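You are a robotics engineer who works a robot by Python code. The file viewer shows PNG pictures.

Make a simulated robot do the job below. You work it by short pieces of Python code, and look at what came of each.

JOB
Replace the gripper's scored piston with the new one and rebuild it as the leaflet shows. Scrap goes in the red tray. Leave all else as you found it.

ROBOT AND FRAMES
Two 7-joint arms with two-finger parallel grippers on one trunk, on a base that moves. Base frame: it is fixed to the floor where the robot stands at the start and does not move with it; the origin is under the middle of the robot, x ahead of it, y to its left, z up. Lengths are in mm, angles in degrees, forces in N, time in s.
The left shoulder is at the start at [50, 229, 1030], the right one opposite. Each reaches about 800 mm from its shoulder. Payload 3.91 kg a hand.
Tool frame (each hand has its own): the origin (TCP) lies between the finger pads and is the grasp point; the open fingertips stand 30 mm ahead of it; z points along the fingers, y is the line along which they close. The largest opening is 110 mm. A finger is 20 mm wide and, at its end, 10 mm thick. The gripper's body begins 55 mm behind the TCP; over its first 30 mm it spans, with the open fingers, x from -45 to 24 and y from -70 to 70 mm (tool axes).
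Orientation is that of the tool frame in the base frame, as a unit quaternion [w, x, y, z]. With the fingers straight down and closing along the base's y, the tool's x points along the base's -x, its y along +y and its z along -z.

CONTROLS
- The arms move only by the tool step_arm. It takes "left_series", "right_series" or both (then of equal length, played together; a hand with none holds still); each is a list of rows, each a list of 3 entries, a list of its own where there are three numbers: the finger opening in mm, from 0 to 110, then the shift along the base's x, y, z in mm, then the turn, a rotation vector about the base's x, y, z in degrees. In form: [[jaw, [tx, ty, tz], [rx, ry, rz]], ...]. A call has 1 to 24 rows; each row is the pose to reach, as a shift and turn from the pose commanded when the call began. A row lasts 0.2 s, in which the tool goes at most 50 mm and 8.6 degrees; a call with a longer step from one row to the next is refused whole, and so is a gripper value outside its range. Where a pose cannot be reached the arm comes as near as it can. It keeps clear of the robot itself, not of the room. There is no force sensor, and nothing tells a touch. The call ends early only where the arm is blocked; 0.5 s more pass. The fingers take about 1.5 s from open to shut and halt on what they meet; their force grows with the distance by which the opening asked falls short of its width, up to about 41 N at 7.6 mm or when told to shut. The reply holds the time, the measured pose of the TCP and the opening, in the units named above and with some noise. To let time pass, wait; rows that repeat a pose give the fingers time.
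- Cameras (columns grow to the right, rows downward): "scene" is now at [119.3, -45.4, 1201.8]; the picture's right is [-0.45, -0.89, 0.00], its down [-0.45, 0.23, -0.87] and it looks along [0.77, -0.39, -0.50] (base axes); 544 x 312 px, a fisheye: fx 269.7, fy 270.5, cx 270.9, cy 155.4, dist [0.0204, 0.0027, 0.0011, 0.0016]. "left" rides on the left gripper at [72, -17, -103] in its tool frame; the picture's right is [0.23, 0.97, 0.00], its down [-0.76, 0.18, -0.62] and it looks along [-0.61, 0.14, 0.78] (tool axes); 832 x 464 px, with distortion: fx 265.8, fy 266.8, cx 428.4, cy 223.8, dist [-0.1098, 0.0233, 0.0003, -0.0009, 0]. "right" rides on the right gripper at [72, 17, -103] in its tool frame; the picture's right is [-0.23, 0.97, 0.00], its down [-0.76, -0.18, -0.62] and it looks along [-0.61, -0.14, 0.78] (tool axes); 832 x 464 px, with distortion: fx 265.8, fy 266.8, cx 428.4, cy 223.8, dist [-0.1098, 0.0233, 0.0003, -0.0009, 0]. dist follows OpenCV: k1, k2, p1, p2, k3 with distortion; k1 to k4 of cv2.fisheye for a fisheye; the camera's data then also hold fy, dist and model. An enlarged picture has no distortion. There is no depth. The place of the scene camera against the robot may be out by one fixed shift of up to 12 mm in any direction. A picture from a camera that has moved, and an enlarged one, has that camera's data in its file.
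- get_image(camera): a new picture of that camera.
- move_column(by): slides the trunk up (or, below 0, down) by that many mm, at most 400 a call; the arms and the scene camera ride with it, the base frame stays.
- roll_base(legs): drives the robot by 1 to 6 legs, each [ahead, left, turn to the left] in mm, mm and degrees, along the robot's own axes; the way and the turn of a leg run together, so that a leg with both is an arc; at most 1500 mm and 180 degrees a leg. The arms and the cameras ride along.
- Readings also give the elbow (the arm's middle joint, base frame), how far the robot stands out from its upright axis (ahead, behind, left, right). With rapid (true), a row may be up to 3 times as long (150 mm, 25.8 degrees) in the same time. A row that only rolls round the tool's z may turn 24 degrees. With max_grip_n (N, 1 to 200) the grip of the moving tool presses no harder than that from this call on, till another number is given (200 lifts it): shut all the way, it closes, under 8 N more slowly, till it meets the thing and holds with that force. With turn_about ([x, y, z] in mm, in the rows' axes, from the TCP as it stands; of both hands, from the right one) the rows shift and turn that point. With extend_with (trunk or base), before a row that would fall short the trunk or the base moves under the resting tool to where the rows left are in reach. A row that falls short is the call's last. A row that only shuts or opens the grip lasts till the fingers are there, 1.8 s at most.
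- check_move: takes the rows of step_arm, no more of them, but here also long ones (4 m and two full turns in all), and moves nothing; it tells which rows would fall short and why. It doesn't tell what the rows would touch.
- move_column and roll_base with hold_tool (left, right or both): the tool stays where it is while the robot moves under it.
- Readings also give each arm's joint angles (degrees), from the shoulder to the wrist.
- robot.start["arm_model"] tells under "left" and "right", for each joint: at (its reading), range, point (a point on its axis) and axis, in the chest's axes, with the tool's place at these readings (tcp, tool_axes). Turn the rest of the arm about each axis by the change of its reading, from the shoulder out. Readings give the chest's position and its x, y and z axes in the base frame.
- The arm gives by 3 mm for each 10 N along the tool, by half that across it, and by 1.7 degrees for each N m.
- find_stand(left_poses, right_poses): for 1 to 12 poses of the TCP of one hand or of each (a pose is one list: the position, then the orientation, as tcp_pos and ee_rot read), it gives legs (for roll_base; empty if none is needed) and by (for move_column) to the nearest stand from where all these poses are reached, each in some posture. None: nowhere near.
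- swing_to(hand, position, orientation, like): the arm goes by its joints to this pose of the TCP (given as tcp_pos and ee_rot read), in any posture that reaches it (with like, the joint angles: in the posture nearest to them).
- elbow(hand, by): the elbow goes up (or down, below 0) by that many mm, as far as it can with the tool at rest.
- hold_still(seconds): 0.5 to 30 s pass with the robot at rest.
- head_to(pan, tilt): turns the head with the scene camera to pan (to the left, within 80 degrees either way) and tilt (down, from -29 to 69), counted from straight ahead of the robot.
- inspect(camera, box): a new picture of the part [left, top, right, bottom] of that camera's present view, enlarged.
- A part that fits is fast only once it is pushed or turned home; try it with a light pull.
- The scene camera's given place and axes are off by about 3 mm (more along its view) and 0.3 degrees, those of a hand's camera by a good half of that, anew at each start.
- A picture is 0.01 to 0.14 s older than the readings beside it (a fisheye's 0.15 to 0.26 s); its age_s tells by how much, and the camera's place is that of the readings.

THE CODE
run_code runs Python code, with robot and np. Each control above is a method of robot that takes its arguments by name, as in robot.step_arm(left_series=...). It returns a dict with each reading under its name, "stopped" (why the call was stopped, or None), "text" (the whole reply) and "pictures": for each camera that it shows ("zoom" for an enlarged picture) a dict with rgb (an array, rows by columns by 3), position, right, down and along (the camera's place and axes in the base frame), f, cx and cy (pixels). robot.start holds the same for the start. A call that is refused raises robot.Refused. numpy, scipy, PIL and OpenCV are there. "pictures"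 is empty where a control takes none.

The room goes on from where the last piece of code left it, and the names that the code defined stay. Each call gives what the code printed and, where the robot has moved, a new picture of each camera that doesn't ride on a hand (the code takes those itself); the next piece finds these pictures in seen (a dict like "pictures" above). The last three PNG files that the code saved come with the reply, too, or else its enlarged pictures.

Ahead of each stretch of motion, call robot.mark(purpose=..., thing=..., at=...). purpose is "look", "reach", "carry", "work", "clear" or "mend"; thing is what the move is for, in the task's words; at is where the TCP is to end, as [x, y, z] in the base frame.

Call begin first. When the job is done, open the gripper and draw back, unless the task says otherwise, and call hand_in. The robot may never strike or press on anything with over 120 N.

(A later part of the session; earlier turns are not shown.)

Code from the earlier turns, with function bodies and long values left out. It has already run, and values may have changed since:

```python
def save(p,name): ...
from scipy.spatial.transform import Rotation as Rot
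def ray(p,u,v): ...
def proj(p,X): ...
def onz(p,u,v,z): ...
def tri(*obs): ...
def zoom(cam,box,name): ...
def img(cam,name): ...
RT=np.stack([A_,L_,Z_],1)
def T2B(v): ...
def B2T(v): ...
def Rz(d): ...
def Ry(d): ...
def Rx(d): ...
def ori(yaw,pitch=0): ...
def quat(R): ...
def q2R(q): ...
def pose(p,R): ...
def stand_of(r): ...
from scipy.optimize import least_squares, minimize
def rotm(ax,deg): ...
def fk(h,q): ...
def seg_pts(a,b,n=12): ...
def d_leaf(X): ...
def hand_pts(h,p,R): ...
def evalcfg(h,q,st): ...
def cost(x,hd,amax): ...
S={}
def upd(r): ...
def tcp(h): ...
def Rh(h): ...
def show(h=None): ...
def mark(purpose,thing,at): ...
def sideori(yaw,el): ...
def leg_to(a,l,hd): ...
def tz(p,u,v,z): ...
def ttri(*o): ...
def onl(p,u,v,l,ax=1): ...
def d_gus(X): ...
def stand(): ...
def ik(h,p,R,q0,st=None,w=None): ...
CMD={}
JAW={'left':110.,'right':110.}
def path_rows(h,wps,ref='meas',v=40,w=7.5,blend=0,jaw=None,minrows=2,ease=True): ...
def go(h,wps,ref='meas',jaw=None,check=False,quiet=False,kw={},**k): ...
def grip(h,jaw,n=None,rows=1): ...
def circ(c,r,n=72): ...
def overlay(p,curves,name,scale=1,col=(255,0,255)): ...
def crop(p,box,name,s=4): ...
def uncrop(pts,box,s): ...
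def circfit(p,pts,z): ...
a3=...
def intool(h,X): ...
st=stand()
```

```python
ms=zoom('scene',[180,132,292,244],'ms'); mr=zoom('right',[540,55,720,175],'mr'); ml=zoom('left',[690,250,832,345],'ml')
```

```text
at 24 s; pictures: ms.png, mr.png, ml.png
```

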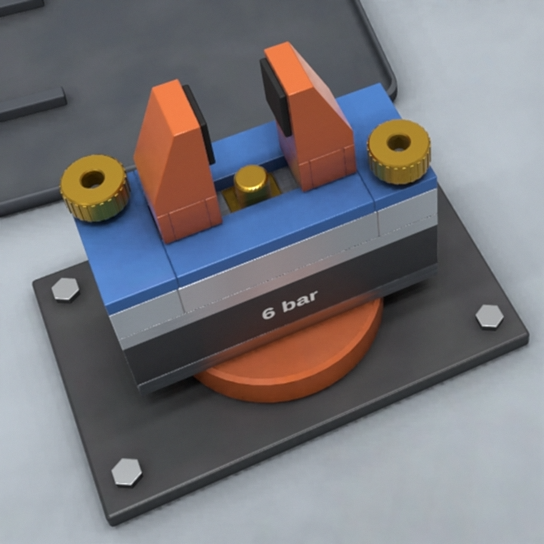

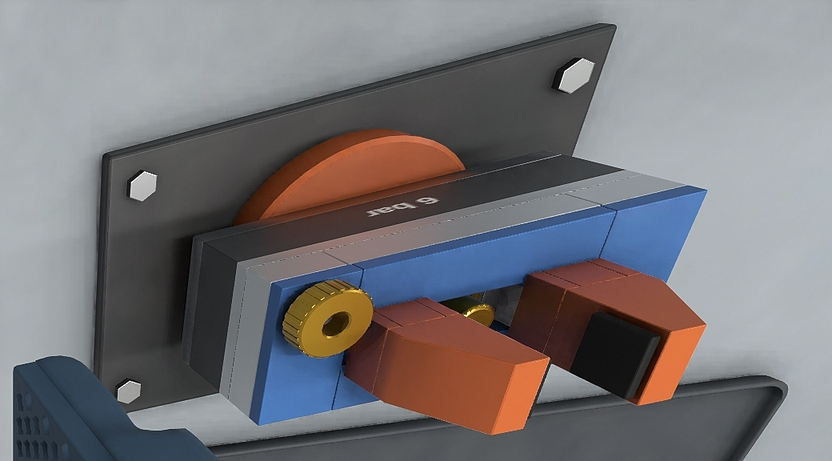

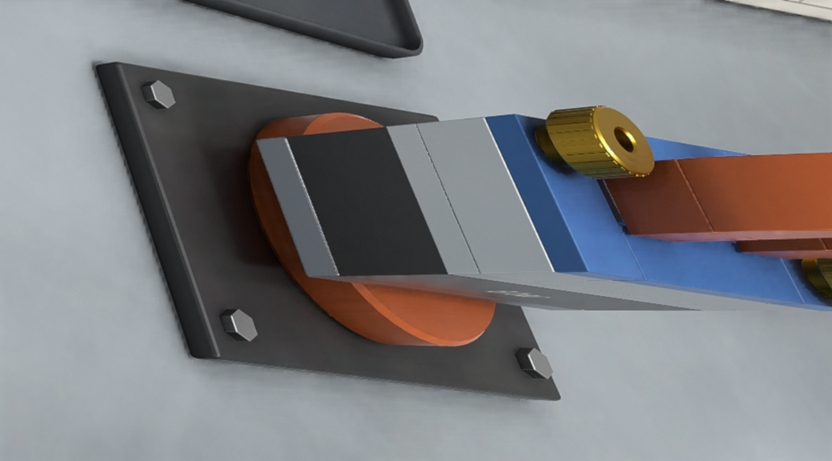

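```python
F={'boltFL':[(ms,127,471),(mr,576,75),(ml,241,325)],'boltFR':[(ms,489,316),(mr,143,186),(ml,537,363)],'boltBL':[(ms,65,289),(ml,161,95)],
'covFL':[(ms,108,305),(mr,707,189),(ml,587,272)],'covFR':[(ms,436,178),(mr,281,282)],'covBR':[(ms,383,89),(mr,260,425)],
'nutL':[(ms,92,179),(ml,624,139)],'nutR':[(ms,399,143),(mr,335,324)],'finR':[(ms,283,53),(mr,521,396)],'finL':[(ms,169,90),(mr,674,363)],'knob':[(ms,251,178),(mr,478,316)],
'covFLbot':[(ms,113,315),(mr,688,186),(ml,554,272)],'housFLbot':[(ms,124,350),(mr,626,170),(ml,447,274)],'blockFLbot':[(ms,137,384),(mr,563,154),(ml,339,276)]}
for k,o in F.items(): print(k,ttri(*o), ttri(*o[1:]) if len(o)==3 else '')
```

```text
boltFL (array([721.1,  17.8, 810.8]), [4.05, 0.73, 3.37]) (array([719.5,  18.6, 809.6]), [1.25, 1.25])
boltFR (array([ 721. , -155.1,  809.6]), [4.04, 0.62, 3.45]) (array([ 719.4, -154.6,  808.2]), [1.34, 1.34])
boltBL (array([820.8,  17.5, 811.4]), [3.87, 3.87]) 
covFL (array([742.2,   0.6, 901.2]), [4.18, 0.59, 3.87]) (array([740.7,   2.1, 899.8]), [1.66, 1.66])
covFR (array([ 741.8, -139.4,  902.5]), [3.22, 3.22]) 
covBR (array([ 799.1, -139.5,  902.7]), [0.36, 0.36]) 
nutL (array([789.4, -10.8, 918.6]), [3.81, 3.81]) 
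nutR (array([ 753.8, -128. ,  919.8]), [2.13, 2.13]) 
finR (array([773.2, -92. , 967.7]), [5.09, 5.09]) 
finL (array([772.9, -47.8, 968.5]), [5.61, 5.61]) 
knob (array([769.6, -69.6, 910.5]), [2.86, 2.86]) 
covFLbot (array([742.4,   0.5, 893.8]), [3.93, 0.71, 3.95]) (array([741.1,   2.2, 892.5]), [1.86, 1.86])
housFLbot (array([742.4,   1.2, 867.4]), [3.83, 0.3, 3.72]) (array([740.9,   2.2, 866.2]), [1.73, 1.73])
blockFLbot (array([742.4,   1.2, 837.5]), [4.33, 0.6, 3.74]) (array([740.7,   1.8, 836.2]), [1.52, 1.52])
at 24 s; pictures: none, as the robot has not moved
```

```python
RD=ori(-90)
hv=np.array([770.5,-97,1060.])
mark('reach','right finger of the gripper',hv)
upd(robot.swing_to(hand='right',position=[float(x) for x in T2B(hv)],orientation=quat(RD),like=[88,35,-80,108,-90,98,-20])); CMD['right']=(hv,RD); show('right')
park=np.array([755,205,990.])
mark('carry','new piston',park)
go('left',[(park,sideori(-78,30))],v=45)
img('right','r3'); img('left','l3')
```

```text
right tcp [ 770.8  -96.4 1059.5] z [-0.001, 0.003, -1.0] y [1.0, -0.001, -0.001] w 109.8 q [96.5, 36.6, -82.9, 109.9, -81.3, 98.4, -16.9] elb [ 665. -375. 1205.]
t 26.9 stop None base [366.8  28.1] -1.4 chest z 1171.1
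left tcp [752.7 204.7 988.9] z [0.178, -0.848, -0.499] y [-0.978, -0.209, 0.006] w 10.6 q [76.8, 79.8, -93.3, 122.1, -45.6, 35.5, -67.3] elb [ 495.  559. 1152.]
t 29.9 stop None base [366.8  28.2] -1.4 chest z 1170.6
  rows 13 off target [-2.3 -0.3 -1.1] rot [-0.   0.3  0.1]
at 30 s; pictures: scene, r3.png, l3.png
```

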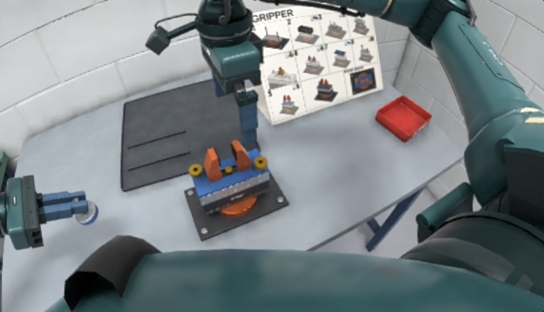

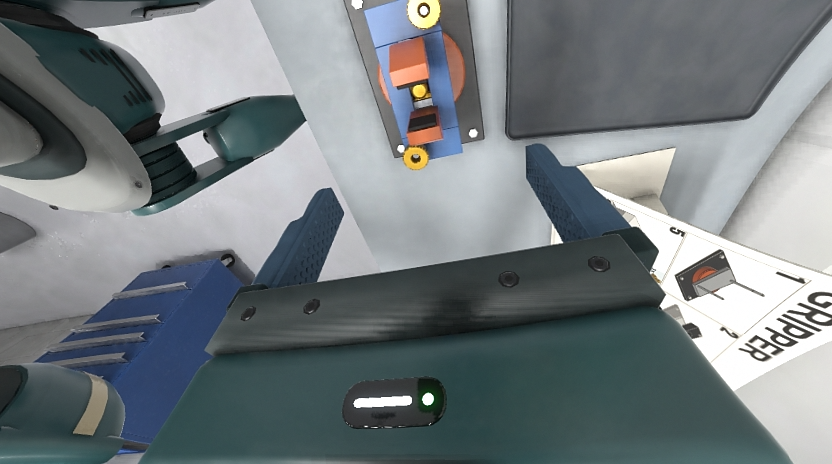

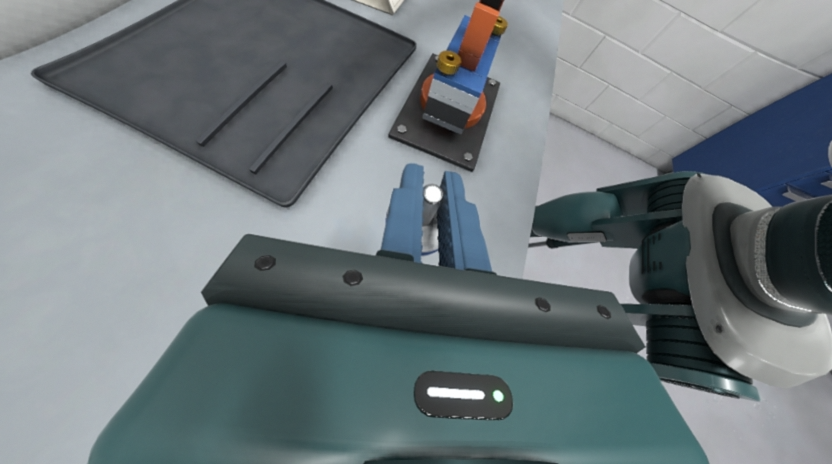

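```python
h1=zoom('right',[340,0,500,175],'h1'); t1=zoom('right',[295,175,365,235],'t1'); t2=zoom('right',[505,132,575,192],'t2')
CAL={'tcp':np.array(S['right_tcp_pos']),'R':Rh('right')}
print(Rh('right').T@(h1['position']-np.array(S['right_tcp_pos'])),[np.round(Rh('right').T@h1[k],4).tolist() for k in ('right','down','along')])
```

```text
[  72.86   16.35 -103.81] [[-0.225, 0.9743, -0.0029], [-0.7606, -0.1775, -0.6244], [-0.6089, -0.1382, 0.781]]
at 30 s; pictures: h1.png, t1.png, t2.png
```

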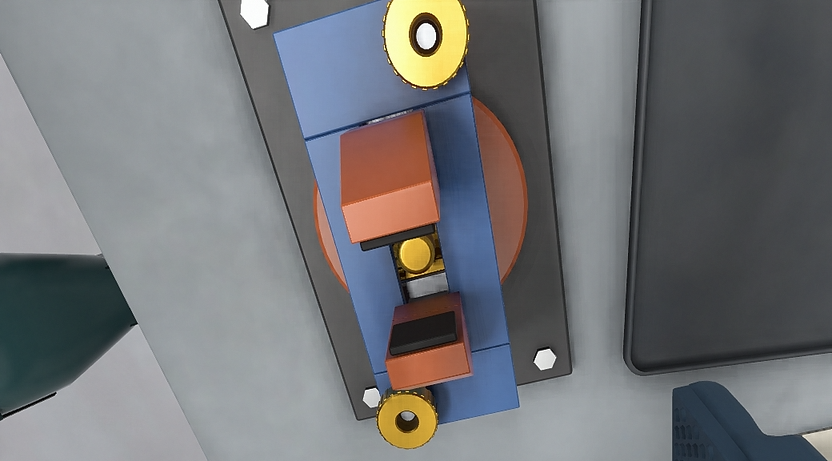

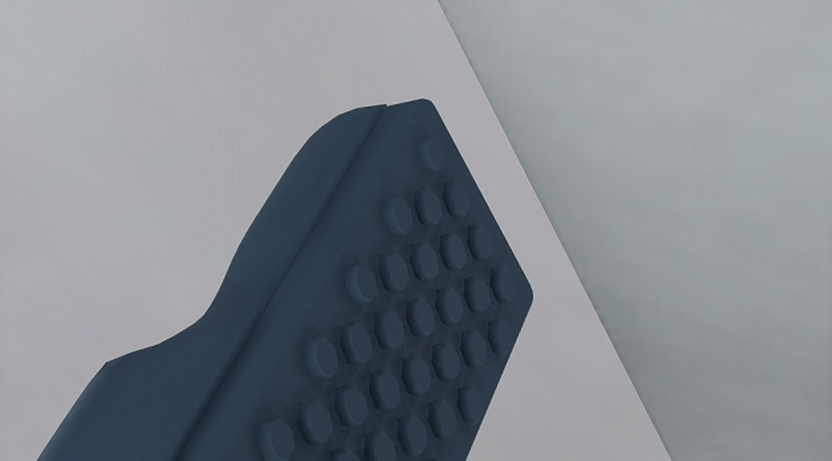

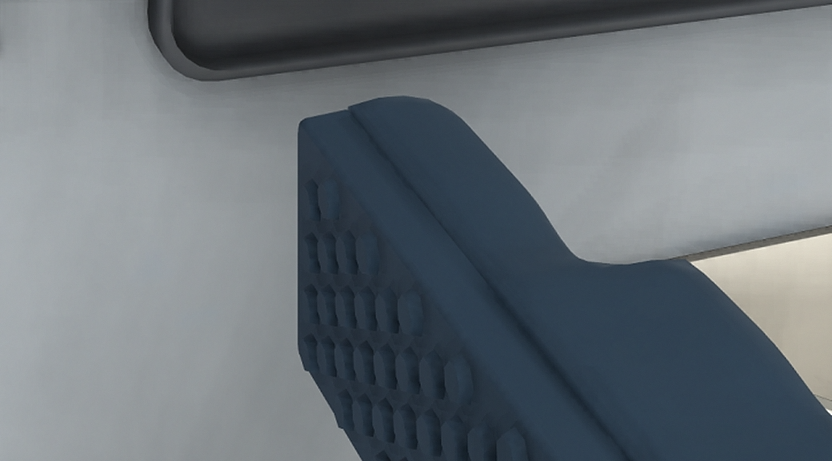

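```python
def nomcam(h):
    s=1 if h=='right' else -1
    al=np.array([-0.6065,-0.1432*s,0.782]); al/=np.linalg.norm(al); ri=np.array([-0.2298*s,0.9732,0]); ri/=np.linalg.norm(ri); dn=np.cross(al,ri)
    return np.array([72.,17*s,-103]),np.stack([ri,dn,al],1)
CAMT={h:nomcam(h) for h in('left','right')}
def astool(p,h):
    q=dict(p); o,M=CAMT[h]; q['position']=o; q['right'],q['down'],q['along']=M.T; return q
for p,uv in [(t1,(429,97)),(t1,(535,297)),(t2,(299,120)),(t2,(298,357))]:
    print(onz(astool(p,'right'),*uv,30))
for uv in [(288,196),(584,261),(545,369)]: print('L',onz(astool(a3,'left'),*uv,30))
Fr={'boltFL':(255,12),'boltFR':(372,398),'boltBR':(545,359),'covFL':(274,34),'covBR':(519,407),'nutL':(426,35),'nutR':(407,419),'knob':(415,253)}
Zs={'boltFL':810,'boltFR':810,'boltBR':810,'covFL':900.5,'covBR':900.5,'nutL':918.5,'nutR':918.5,'knob':909}
for k,uv in Fr.items(): print(k,tz(h1,*uv,Zs[k]), ttri((h1,*uv),*[o for o in F.get(k,[(mr,129,392)]) if o[0] is not ms]))
```

```text
[  8.55 -56.45  30.  ]
[-11.01 -56.58  30.  ]
[ 8.07 54.77 30.  ]
[-11.53  54.64  30.  ]
L [  7.5  -20.73  30.  ]
L [ 7.33 23.86 30.  ]
L [-12.68  24.2   30.  ]
boltFL [718.    13.75 810.  ] (array([718.9,  16. , 809.7]), [2.41, 2.51, 1.79])
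boltFR [ 717.18 -159.29  810.  ] (array([ 718.5, -156.8,  809.4]), [2.86, 2.32, 2.41])
boltBR [ 818.83 -159.31  810.  ] (array([ 818.4, -157.4,  815.1]), [0.08, 0.08])
covFL [739.46  -2.08 900.5 ] (array([740.1,  -0.4, 900.1]), [1.81, 2.48, 1.97])
covBR [ 796.97 -143.21  900.5 ] (array([ 796.9, -141.1,  905.3]), [0.14, 0.14])
nutL [786.42 -13.89 918.5 ] (array([786.8, -13.7, 914.9]), [0.35, 0.35])
nutR [ 750.17 -129.74  918.5 ] (array([ 750.8, -129.2,  920.3]), [0.43, 0.43])
knob [768.13 -71.62 909.  ] (array([767.5, -71.1, 909.7]), [0.76, 0.76])
at 30 s; pictures: none, as the robot has not moved
```

```python
CAMT['right']=(nomcam('right')[0]+[1.5,0.9,0],nomcam('right')[1]); CAMT['left']=(nomcam('left')[0]+[2.6,-1.6,0],nomcam('left')[1])
def model(g):
    ba,bl,bz,ca,cl,na,nl,nz,zc,zh,zb,kz=g
    m={}
    for s,sa,sl in (('FL',-1,1),('FR',-1,-1),('BL',1,1),('BR',1,-1)):
        m['bolt'+s]=[sa*ba,sl*bl,bz]; m['cov'+s]=[sa*ca,sl*cl,0]; m['cov'+s+'bot']=[sa*ca,sl*cl,zc]; m['hous'+s+'bot']=[sa*ca,sl*cl,zh]; m['block'+s+'bot']=[sa*ca,sl*cl,zb]
    m['nutL']=[na,nl,nz]; m['nutR']=[-na,-nl,nz]; m['knob']=[0,0,kz]
    return {k:np.array(v,float) for k,v in m.items()}
def moved(p,x):
    q=dict(p); R=Rot.from_rotvec(np.radians(x[3:])).as_matrix(); q['position']=np.array(p['position'])+x[:3]
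    for k in('right','down','along'): q[k]=R@np.array(p[k])
    return q
views=[ms,mr,ml,h1]; OBS=[]
for k,o in F.items():
    if k in('finR','finL'): continue
    for p,u,v in o: OBS.append(([i for i,w in enumerate(views) if w is p][0],k,u,v))
OBS+=[(3,k,*uv) for k,uv in Fr.items()]+[(1,'boltBR',129,392),(2,'covBL',522,116),(2,'covBLbot',485,117),(2,'housBLbot',386,127),(2,'blockBLbot',286,139)]
def rs(x):
    m=model(x[:12]); c=x[12:15]; yw=x[15]; r=[]
    vs=[moved(p,x[16+6*i:22+6*i]) for i,p in enumerate(views)]
    for i,k,u,v in OBS: r+=list(proj(vs[i],T2B(c+Rz(yw)@m[k]))[0]-[u,v])
    for i in range(4): r+=list(x[16+6*i:19+6*i]/(7 if i==0 else 2))+list(x[19+6*i:22+6*i]/0.3)
    return np.array(r)
x0=np.r_[50,86,-90,29,70,18,58,18,-8,-34,-64,9, 770,-70,900,0,np.zeros(24)]
o=least_squares(rs,x0); print(o.x[:12],o.x[12:16]); print(o.x[16:].reshape(4,6)); print('rms',np.sqrt(np.mean(o.fun[:2*len(OBS)]**2)),np.abs(o.fun[:2*len(OBS)]).max())
G=o.x[:12].copy(); MOD=model(G); FC=o.x[12:15].copy(); FY=o.x[15]; SCOFF=o.x[16:22].copy()
vs=[moved(p,o.x[16+6*i:22+6*i]) for i,p in enumerate(views)]
def handpose(pc,h):
    o_,M=CAMT[h]; R=np.stack([pc['right'],pc['down'],pc['along']],1)@M.T
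    return B2T(np.array(pc['position'])-R@o_),R
p,R=handpose(vs[3],'right'); print('hand',p,'rel',p-FC,Rot.from_matrix(RT.T@R@RD.T@RT).as_rotvec(degrees=True))
for nm,o_ in dict(finR_in_F=[(0,266,49),(1,524,428),(3,469,375)],finRtop=[(0,283,53),(1,521,396)],finLtop=[(0,169,90),(1,674,363),(3,390,212)]).items(): print(nm,ttri(*[(vs[i],u,v) for i,u,v in o_])[0]-FC)
```

```text
[ 50.06  86.25 -90.48  28.5   69.75  18.03  58.44  16.8   -7.9  -34.15 -63.93   5.98] [767.02 -71.43 901.51  -0.17]
[[-7.3   4.14 -1.29 -0.36  0.07  0.03]
 [ 1.1  -0.32  0.51 -0.02  0.5   0.09]
 [ 0.5  -0.06 -0.52 -0.18  0.32 -0.02]
 [-1.    0.05  0.11  0.21 -0.06 -0.09]]
rms 1.3760907937408298 4.769661860456608
hand [ 768.64  -97.28 1060.37] rel [  1.62 -25.85 158.86] [ 0.25 -0.08  0.19]
finR_in_F [ 11.38 -21.37  65.99]
finRtop [  2.68 -22.07  63.99]
finLtop [ 1.28 22.13 65.29]
at 30 s; pictures: none, as the robot has not moved
```

```python
print([(i,k,np.round(o.fun[2*n:2*n+2],1).tolist()) for n,(i,k,u,v) in enumerate(OBS) if np.abs(o.fun[2*n:2*n+2]).max()>2.2])
C0=CMD['right'][0]-(p-FC)     # fixture origin (cover top, centre) in commanded coordinates of the right hand
print('C0',C0)
C0=np.array([769.2,-71.3,901.2])
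def R_(rel): return C0+np.array(rel,float)
def rgo(wps,**k): return go('right',wps,ref='cmd',**k)
mark('reach','right finger of the gripper',R_([0,-26.5,54]))
rgo([(R_([0,-26.5,54]),RD)],jaw=42,v=25)
h2=zoom('right',[330,60,530,270],'h2'); s2=zoom('scene',[185,115,285,215],'s2'); l2=zoom('left',[410,0,530,135],'l2')
```

```text
[(1, 'covFR', [1.9, 4.5]), (0, 'covBR', [-2.6, -3.8]), (1, 'covBR', [-0.6, -2.3]), (1, 'nutR', [0.7, -2.6]), (1, 'knob', [-2.0, 4.7]), (1, 'covFLbot', [-0.4, -2.4]), (2, 'covBL', [-4.8, -0.6])]
C0 [768.88 -71.15 901.14]
right tcp [769.6 -97.3 954.7] z [-0.002, 0.001, -1.0] y [1.0, -0.0, -0.002] w 41.4 q [85.5, 37.6, -89.8, 111.8, -94.2, 89.0, -17.1] elb [ 663. -379. 1151.]
t 31.4 stop None base [366.8  28.2] -1.4 chest z 1170.6
  rows 6 off target [ 0.4  0.5 -0.5] rot [ 0.1  0.1 -0. ]
at 31 s; pictures: scene, h2.png, s2.png, l2.png
```

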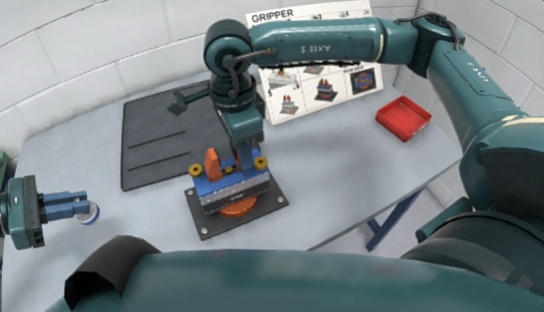

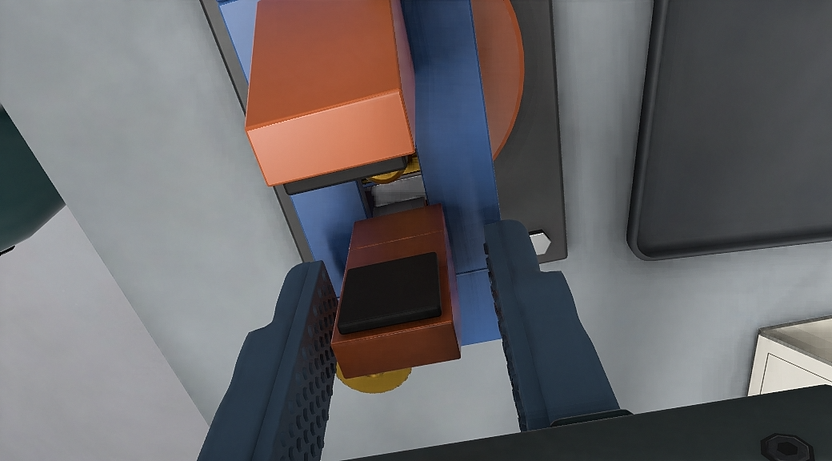

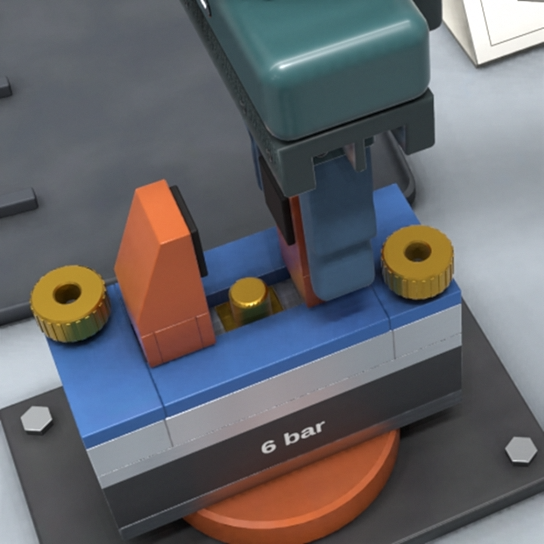

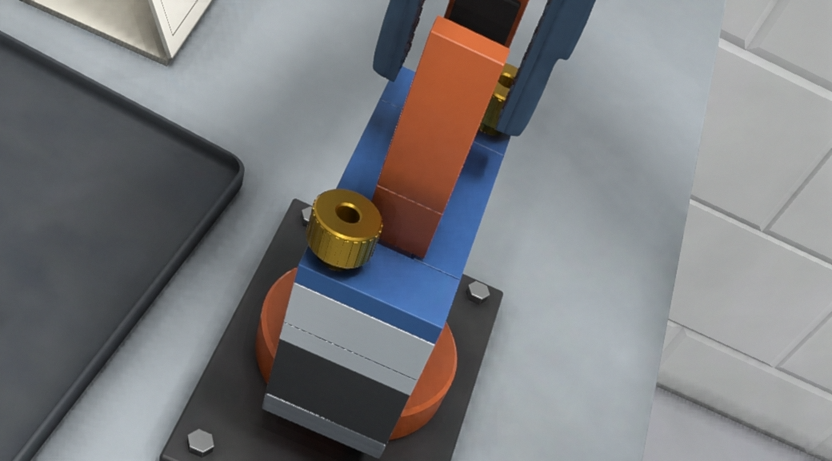

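```python
def tt(p,uv,z,h='right'): return onz(astool(p,h),*uv,z)
for nm,uvs,z in [('R top',[(333,342),(453,320),(345,377),(461,357)],-11),('R bot',[(353,221),(443,204)],53),('L top',[(247,127),(398,90),(268,185),(414,152)],-11),('cover back edge',[(470,0),(500,225),(503,340)],54),('cover front',[(291,195),(305,240)],54),('bolt',[(538,243)],144.5),('pad',[(321,261),(484,227)],30)]:
    X=np.array([tt(h2,uv,z) for uv in uvs]); print(nm,X[:,:2].round(2).tolist(),X.mean(0))
```

```text
R top [[11.08, -13.45], [10.77, 11.55], [1.53, -13.89], [1.18, 11.45]] [  6.14  -1.09 -11.  ]
R bot [[9.0, -15.31], [8.02, 11.84]] [ 8.51 -1.74 53.  ]
L top [[54.46, -13.36], [54.19, 11.2], [44.94, -13.74], [44.61, 11.46]] [ 49.55  -1.11 -11.  ]
cover back edge [[55.69, 27.93], [-2.83, 27.24], [-45.85, 22.52]] [ 2.34 25.89 54.  ]
cover front [[20.45, -30.72], [6.03, -31.69]] [ 13.24 -31.21  54.  ]
bolt [[-60.37, 49.34]] [-60.37  49.34 144.5 ]
pad [[9.6, -22.06], [9.24, 21.75]] [ 9.42 -0.16 30.  ]
at 31 s; pictures: none, as the robot has not moved
```

```python
C0[0]=768.2
def rclose(p,jaw=0,R=None,n=None):
    """small shift while the jaws shut"""
    h='right'; p0,R0_=CMD[h]; R=R0_ if R is None else R
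    d=[float(x) for x in T2B(np.array(p)-p0)]; rv=[float(x) for x in Rot.from_matrix(R@R0_.T).as_rotvec(degrees=True)]
    kw={} if n is None else {'max_grip_n':n}
    rows=[[float(jaw),d,rv]]*(2 if np.abs(d+rv).max()>1e-6 else 1)
    r=upd(robot.step_arm(right_series=rows,**kw)); CMD[h]=(np.array(p,float),R); JAW[h]=jaw
    print('width',S['right_width'],'off',(tcp(h)-CMD[h][0]).round(1),r['stopped'],'t',S['time_s'])
rclose(R_([0,-26.5,54]))
REF={}
REF['finR_seated']=zoom('right',[330,60,530,270],'h2')
print(S['right_width'])
```

```text
width 25.2 off [ 1.6 -0.7  0.1] None t 32.4
25.2
at 32 s; pictures: scene, h2.png
```

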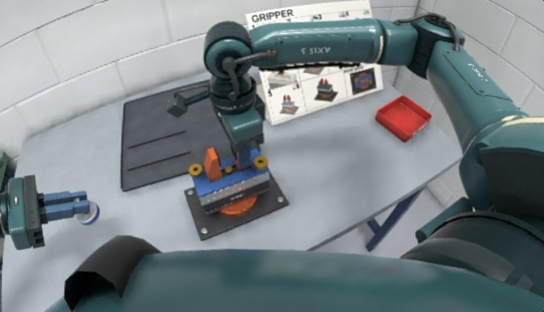

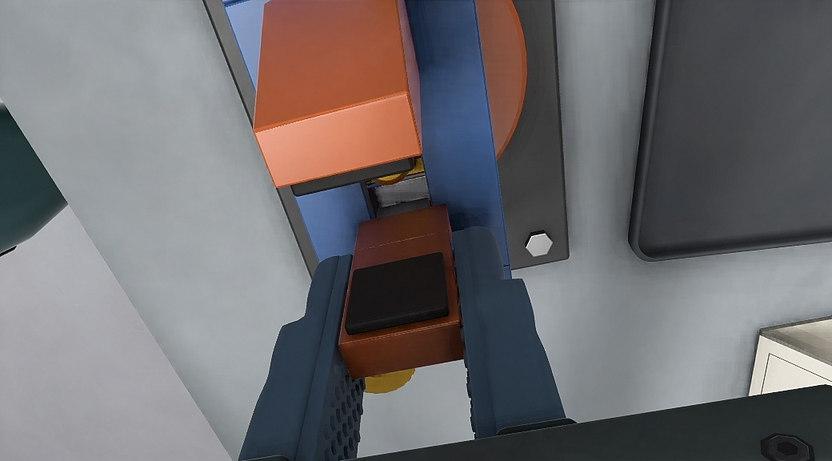

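```python
mark('work','right finger of the gripper',R_([0,-26.5,94]))
rgo([(R_([0,-26.5,94]),RD)],v=9)
REF['finR_up']=zoom('right',[330,60,530,270],'h2'); s2=zoom('scene',[185,115,285,215],'s2'); REF['finR_up_s']=s2
```

```text
right tcp [767.8 -96.9 995.2] z [-0.003, 0.002, -1.0] y [1.0, -0.0, -0.003] w 25.2 q [89.3, 37.7, -86.6, 112.3, -89.3, 92.9, -16.6] elb [ 663. -380. 1168.]
t 34.0 stop None base [366.8  28.2] -1.4 chest z 1170.6
  rows 6 off target [-0.4  0.9  0. ] rot [ 0.2  0.1 -0. ]
at 34 s; pictures: scene, h2.png, s2.png
```

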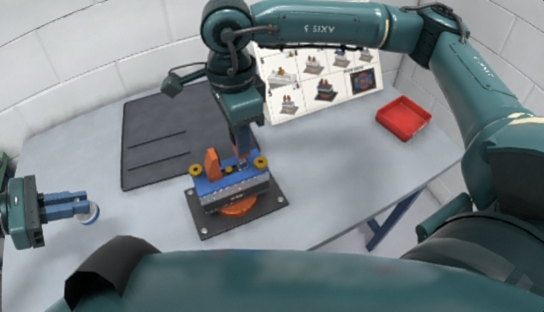

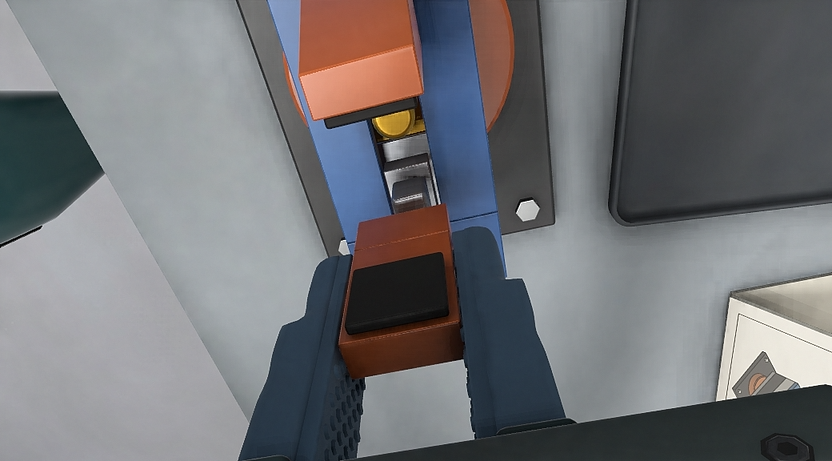

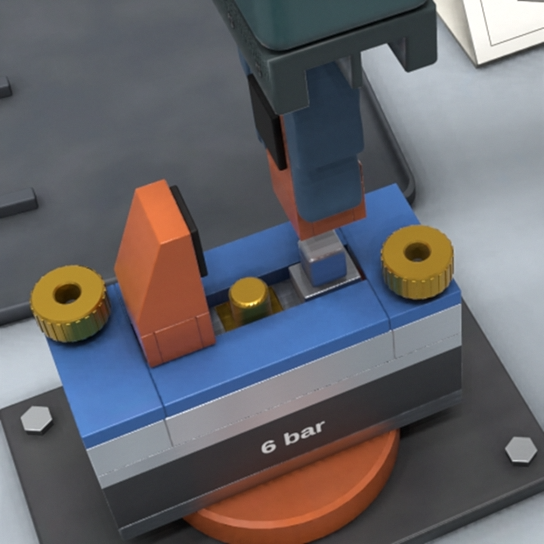

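```python
vl=vs[2]
e=[tz(vl,*uv,FC[2]-94.5)-FC for uv in [(120,63),(218,355)]]; print('plate top left edge if z=-94.5',e)
print('plate FL top',ttri((vs[0],108,518),(vs[1],613,25),(vl,217,357))[0]-FC)
for z in (-101,-103,-105): print(z,[tz(vl,*uv,FC[2]+z)-FC for uv in [(97,70),(191,353)]])
print('bolt foot',[tz(vl,228,335,FC[2]+z)-FC for z in(-93,-95)])
for z in (-94.5,-102.5,-104.5): print(z,'front edge',tz(vs[0],320,424,FC[2]+z)-FC,tz(vs[0],320,435,FC[2]+z)-FC)
SC=lambda p: moved(p,SCOFF)
s2c=SC(s2)
for nm,uv in dict(finL_bot_FL=(152,367),finL_bot_FR=(214,345),finL_seam=(143,339),finL_topFL=(146,194),finL_topFR=(172,187),slideFL=(305,299),slideFR=(361,278),tenonFLtop=(306,258),tenonFRtop=(343,247),finR_botFL=(301,238),finR_botFR=(366,216)).items():
    a_=FC[0]-(13 if 'fin' in nm else 9 if 'slide' in nm else 6); print(nm,onl(s2c,*uv,a_,0)-FC)
crop(ml,(60,30,300,400),'c1',3)
```

```text
plate top left edge if z=-94.5 [array([ 63.97,  98.14, -94.5 ]), array([-62.97,  98.32, -94.5 ])]
plate FL top [-64.02  99.03 -95.11]
-101 [array([  61.25,  102.72, -101.  ]), array([ -62.77,  102.08, -101.  ])]
-103 [array([  62.1 ,   99.29, -103.  ]), array([ -62.55,   98.64, -103.  ])]
-105 [array([  62.95,   95.86, -105.  ]), array([ -62.33,   95.21, -105.  ])]
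bolt foot [array([-54.34,  91.36, -93.  ]), array([-54.07,  87.8 , -95.  ])]
-94.5 front edge [-63.72   4.06 -94.5 ] [-68.52   6.03 -94.5 ]
-102.5 front edge [ -59.86    3.1  -102.5 ] [ -64.73    5.1  -102.5 ]
-104.5 front edge [ -58.9     2.86 -104.5 ] [ -63.79    4.87 -104.5 ]
finL_bot_FL [-13.    40.47   4.63]
finL_bot_FR [-13.    18.13   3.87]
finL_seam [-13.    40.69  21.37]
finL_topFL [-13.    27.75  88.62]
finL_topFR [-13.    19.72  87.85]
slideFL [ -9.   -17.66   5.  ]
slideFR [ -9.   -39.42   5.01]
tenonFLtop [ -6.   -20.89  23.33]
tenonFRtop [ -6.   -34.79  21.97]
finR_botFL [-13.   -18.1   43.47]
finR_botFR [-13.   -41.75  42.72]
at 34 s; pictures: c1.png
```

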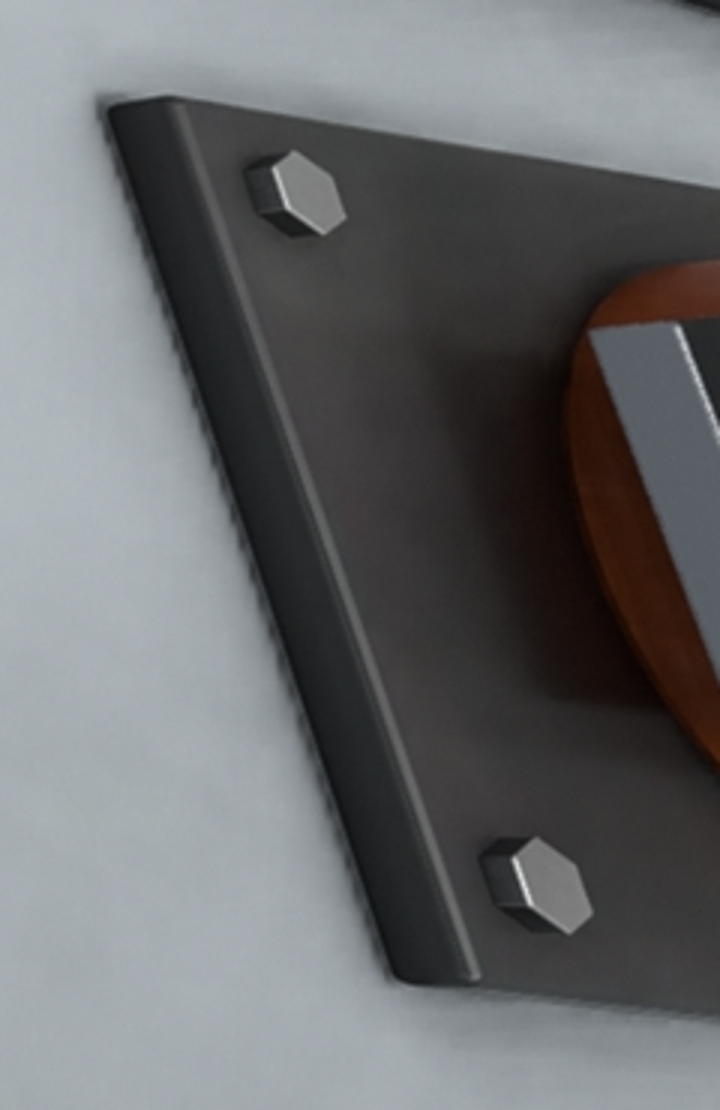

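```python
SPOT={'finR':np.array([-90,-420.]),'finL':np.array([-90,-378.]),'nutR':np.array([-90,-336.]),'nutL':np.array([-90,-302.]),'slideR':np.array([-90,-265.]),'slideL':np.array([-90,-230.]),'wedge':np.array([-90,-195.]),'cover':np.array([-5,-255.]),'housing':np.array([92,-255.])}
def sp(k,z): return R_([SPOT[k][0],SPOT[k][1],z])
mark('carry','right finger of the gripper',sp('finR',-54.5))
rgo([(R_([-20,-130,98]),RD),(R_([-85,-400,20]),RD),(sp('finR',-25),RD,28),(sp('finR',-54.5),RD,12)],v=44)
REF['finR_down']=zoom('right',[330,60,530,270],'h2'); uv=proj(SC(img('scene','sc')),T2B(sp('finR',-80)))[0]; print(uv)
s2=zoom('scene',[uv[0]-30,uv[1]-30,uv[0]+30,uv[1]+30],'s2')
```

```text
right tcp [ 678.1 -491.7  849.1] z [0.001, 0.002, -1.0] y [1.0, -0.0, 0.001] w 25.2 q [69.9, 92.9, -95.3, 101.4, -94.2, 64.9, -81.9] elb [ 406. -512. 1167.]
t 37.3 stop None base [366.8  28.2] -1.4 chest z 1169.6
  rows 15 off target [-0.1 -0.4  2.4] rot [ 0.1 -0.1 -0. ]
[402.98 157.22]
at 37 s; pictures: scene, h2.png, sc.png, s2.png
```

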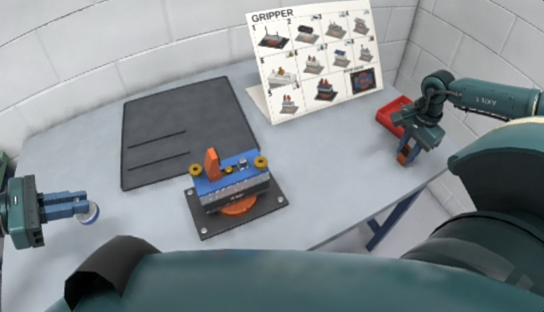

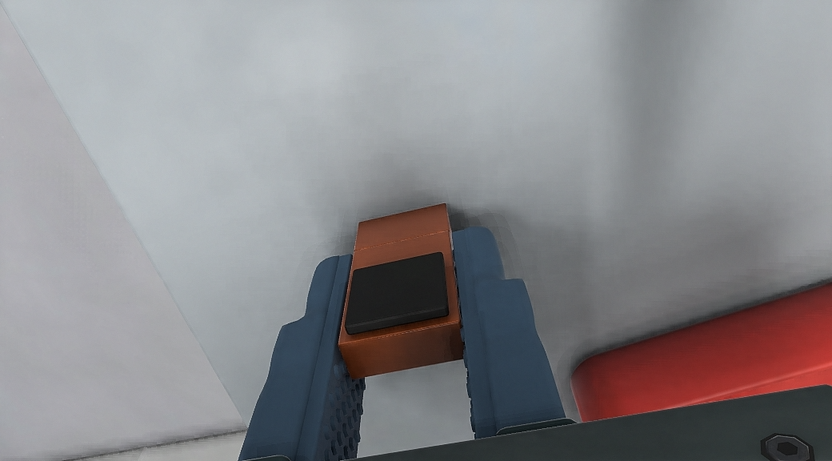

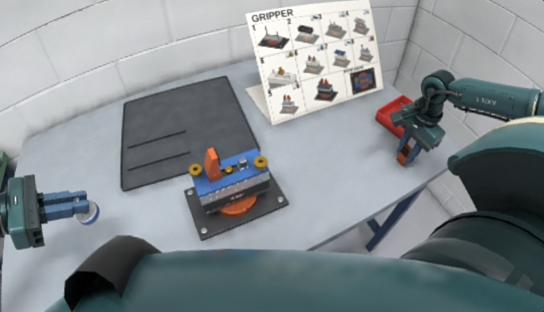

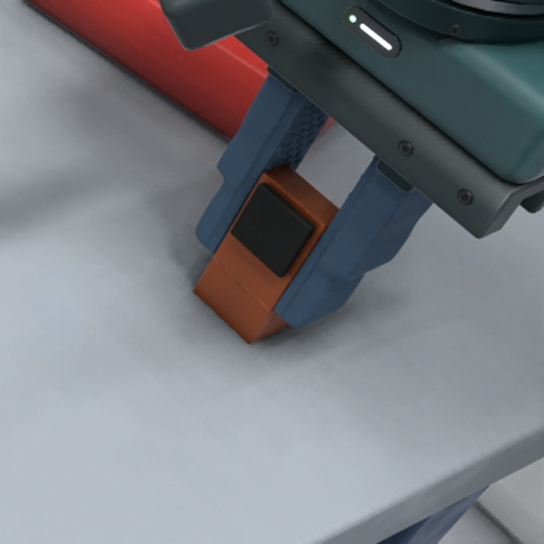

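```python
def ropen(jaw,dz=0):
    h='right'; p0,R=CMD[h]
    r=upd(robot.step_arm(right_series=[[float(jaw),[0,0,float(dz)],[0,0,0]]]*(2 if dz else 1))); CMD[h]=(p0+[0,0,dz],R); JAW[h]=jaw
    print('open',S['right_width'],'off',(tcp(h)-CMD[h][0]).round(1),r['stopped'])
mark('clear','right finger of the gripper',sp('finR',0))
ropen(42)
REF['finR_rel']=zoom('right',[330,60,530,270],'h3')
mark('reach','left finger of the gripper',R_([0,26.5,54]))
rgo([(sp('finR',-5),RD,30),(R_([-60,-290,70]),RD),(R_([0,-20,108]),RD),(R_([0,26.5,100]),RD,30),(R_([0,26.5,54]),RD,20)],v=44)
h2=zoom('right',[330,60,530,270],'h2')
```

```text
open 42.4 off [-0.4  0.8  1.2] None
right tcp [767.5 -46.  954.5] z [-0.002, 0.001, -1.0] y [1.0, -0.0, -0.002] w 42.4 q [85.9, 28.5, -90.4, 108.3, -94.2, 88.9, -11.4] elb [ 689. -338. 1152.]
t 42.0 stop None base [366.8  28.2] -1.4 chest z 1172.5
  rows 17 off target [-0.7 -1.2 -0.7] rot [ 0.1  0.1 -0. ]
at 42 s; pictures: scene, h3.png, h2.png
```

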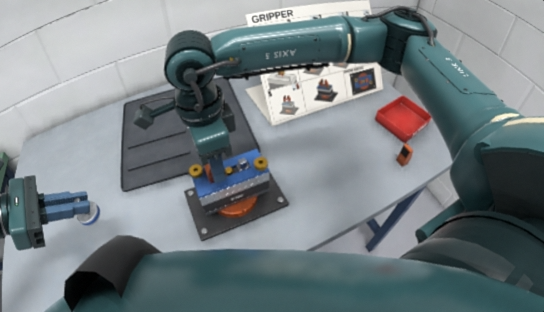

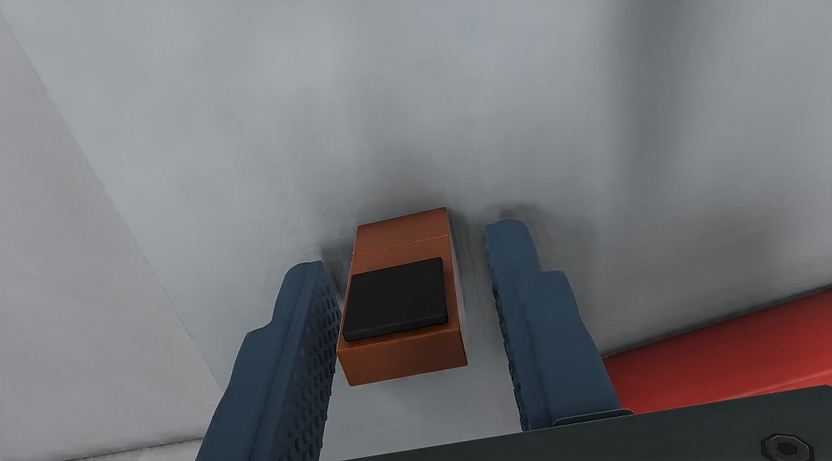

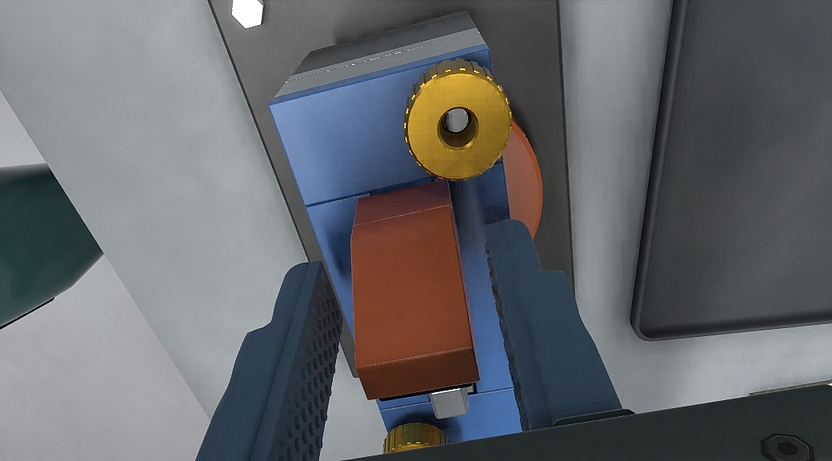

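```python
for nm,uvs,z in [('L top',[(357,369),(473,347),(367,399),(479,379)],-9.2),('L bot',[(358,197),(447,181)],51),('cover corners',[(271,104),(489,47)],54),('nutL',[(458,127),(407,132),(511,120)],37),('bolt',[(248,12)],144.5),('tenon',[(430,394),(464,388),(435,419),(469,412)],36)]:
    X=np.array([tt(h2,uv,z) for uv in uvs]); print(nm,X[:,:2].round(2).tolist(),X.mean(0))
REF['finL_open']=h2
```

```text
L top [[1.7, -11.29], [1.82, 14.26], [-7.28, -11.62], [-7.23, 14.11]] [-2.75  1.37 -9.2 ]
L bot [[16.5, -11.35], [15.21, 14.33]] [15.85  1.49 51.  ]
cover corners [[44.95, -26.92], [44.88, 30.89]] [44.92  1.98 54.  ]
nutL [[32.86, 19.75], [34.55, 7.54], [31.52, 32.36]] [32.98 19.88 37.  ]
bolt [[60.96, -48.77]] [ 60.96 -48.77 144.5 ]
tenon [[-48.87, -4.7], [-48.86, 6.83], [-60.66, -5.45], [-60.06, 6.61]] [-54.61   0.82  36.  ]
at 42 s; pictures: none, as the robot has not moved
```

```python
pL=R_([1.4,28,54])
rclose(pL)
REF['finL_seated']=zoom('right',[330,60,530,270],'h2')
if 24<S['right_width']<27:
    mark('work','left finger of the gripper',pL+[0,0,40])
    rgo([(pL+[0,0,40],RD)],v=9)
    REF['finL_up']=zoom('right',[330,60,530,270],'h3'); REF['finL_up_s']=zoom('scene',[185,115,285,215],'s2')
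```

```text
width 25.3 off [ 0.3 -1.6 -0.2] None t 42.7
right tcp [770.1 -44.2 994.6] z [-0.002, 0.001, -1.0] y [1.0, -0.0, -0.002] w 25.3 q [89.7, 27.9, -87.1, 107.7, -89.4, 92.7, -11.5] elb [ 692. -333. 1170.]
t 44.3 stop None base [366.8  28.2] -1.4 chest z 1172.5
  rows 6 off target [ 0.5 -0.9 -0.6] rot [ 0.1  0.1 -0. ]
at 44 s; pictures: scene, h2.png, h3.png, s2.png
```

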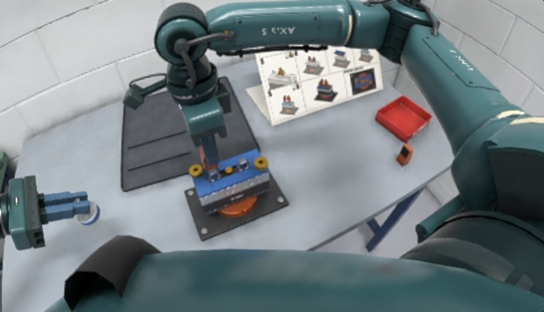

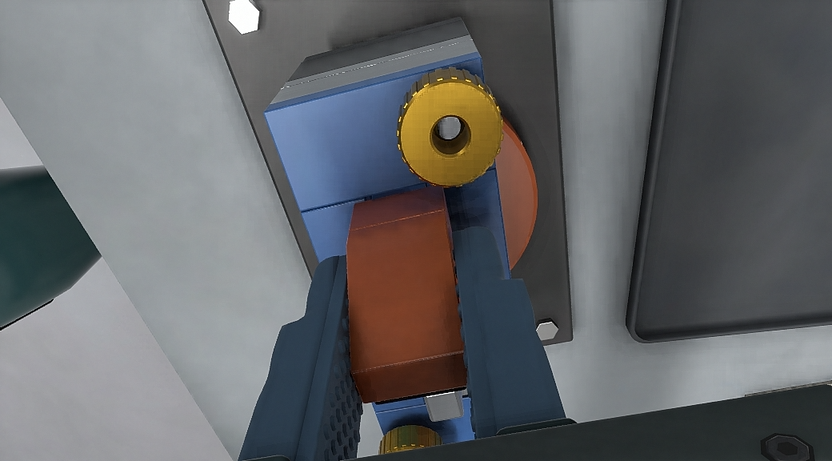

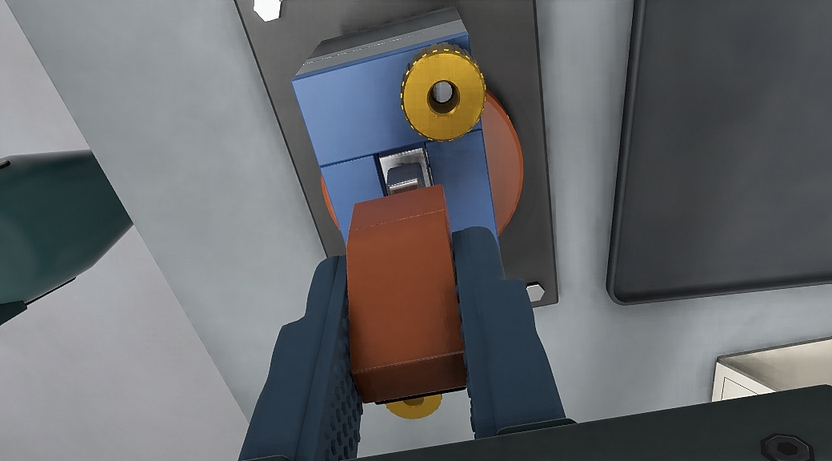

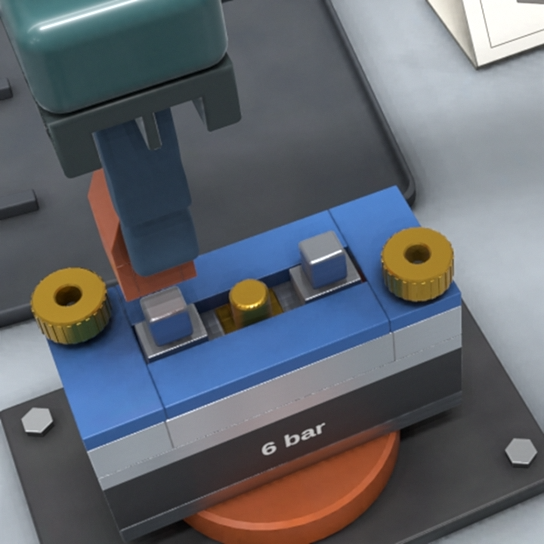

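```python
mark('carry','left finger of the gripper',sp('finL',-53.3))
rgo([(R_([-20,-130,98]),RD),(R_([-85,-350,25]),RD),(sp('finL',-25),RD,28),(sp('finL',-53.3),RD,12)],v=44)
REF['finL_down']=zoom('right',[330,60,530,270],'h2')
mark('clear','left finger of the gripper',sp('finL',0))
ropen(42)
REF['finL_rel']=zoom('right',[330,60,530,270],'h3')
NR=np.array([-18,-58.4]); NL=-NR
mark('reach','right knurled nut',R_([*NR,58]))
rows,_,_=path_rows('right',[(sp('finL',0),RD,30),(R_([-60,-240,70]),ori(-160)),(R_([NR[0],NR[1]-10,80]),ori(-245)),(R_([*NR,58]),ori(-255),15)],'cmd',v=40,w=15)
print(len(rows))
q,e=ik('right',R_([*NR,58]),ori(-255),np.r_[S['right_joint angles'][:6],140]); print(q.round(0),e)
```

```text
right tcp [ 679.2 -450.   849.9] z [0.002, -0.004, -1.0] y [1.0, 0.002, 0.002] w 25.3 q [68.7, 92.1, -93.7, 108.6, -97.8, 66.0, -73.1] elb [ 411. -508. 1164.]
t 47.6 stop None base [366.8  28.2] -1.4 chest z 1168.1
  rows 15 off target [ 1.  -0.7  2. ] rot [-0.3 -0.   0.1]
open 42.4 off [-0.9 -0.6  0.1] None
15
[ 87.  44. -90. 118. -93.  89. 147.] 0.007503999448457525
at 48 s; pictures: scene, h2.png, h3.png
```

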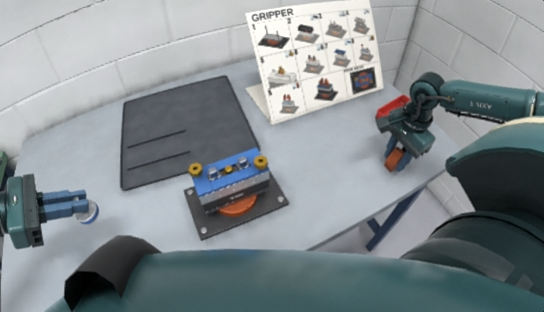

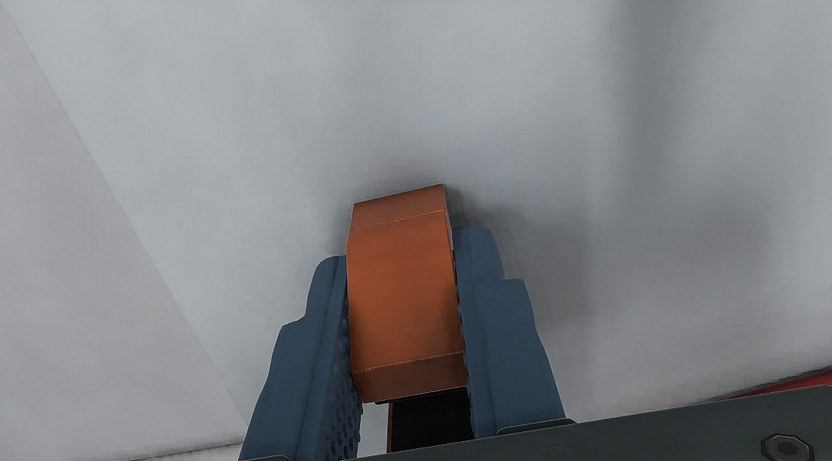

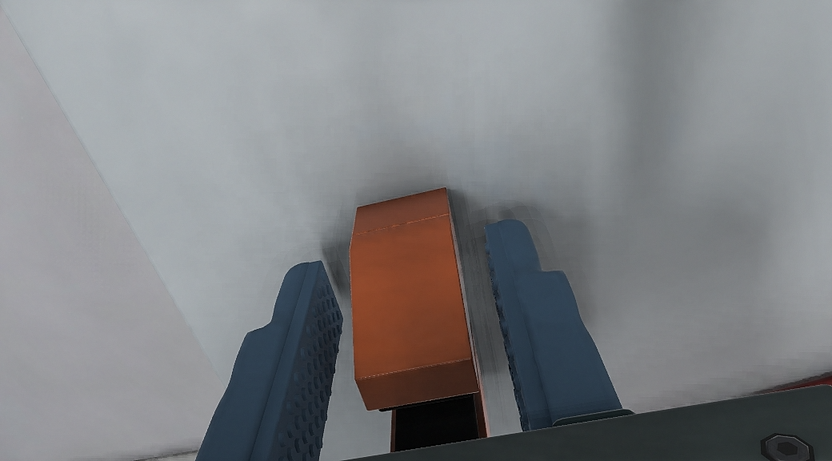

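```python
rgo([(sp('finL',0),ori(-93),28),(R_([-60,-240,70]),ori(-160)),(R_([NR[0],NR[1]-15,80]),ori(-235)),(R_([*NR,58]),ori(-255),15)],v=40,w=7.9,jaw=36)
YAW=-255
h2=zoom('right',[330,60,530,270],'h2'); s2=zoom('scene',[215,120,295,200],'s2')
```

```text
right tcp [ 751.9 -130.2  958.4] z [-0.002, -0.004, -1.0] y [-0.966, -0.26, 0.003] w 36.1 q [85.3, 44.5, -88.3, 117.8, -93.8, 90.4, 147.0] elb [ 640. -407. 1147.]
t 53.3 stop None base [366.8  28.2] -1.4 chest z 1168.1
  rows 24 off target [ 1.7 -0.5 -0.8] rot [-0.1  0.2  0.1]
at 53 s; pictures: scene, h2.png, s2.png
```

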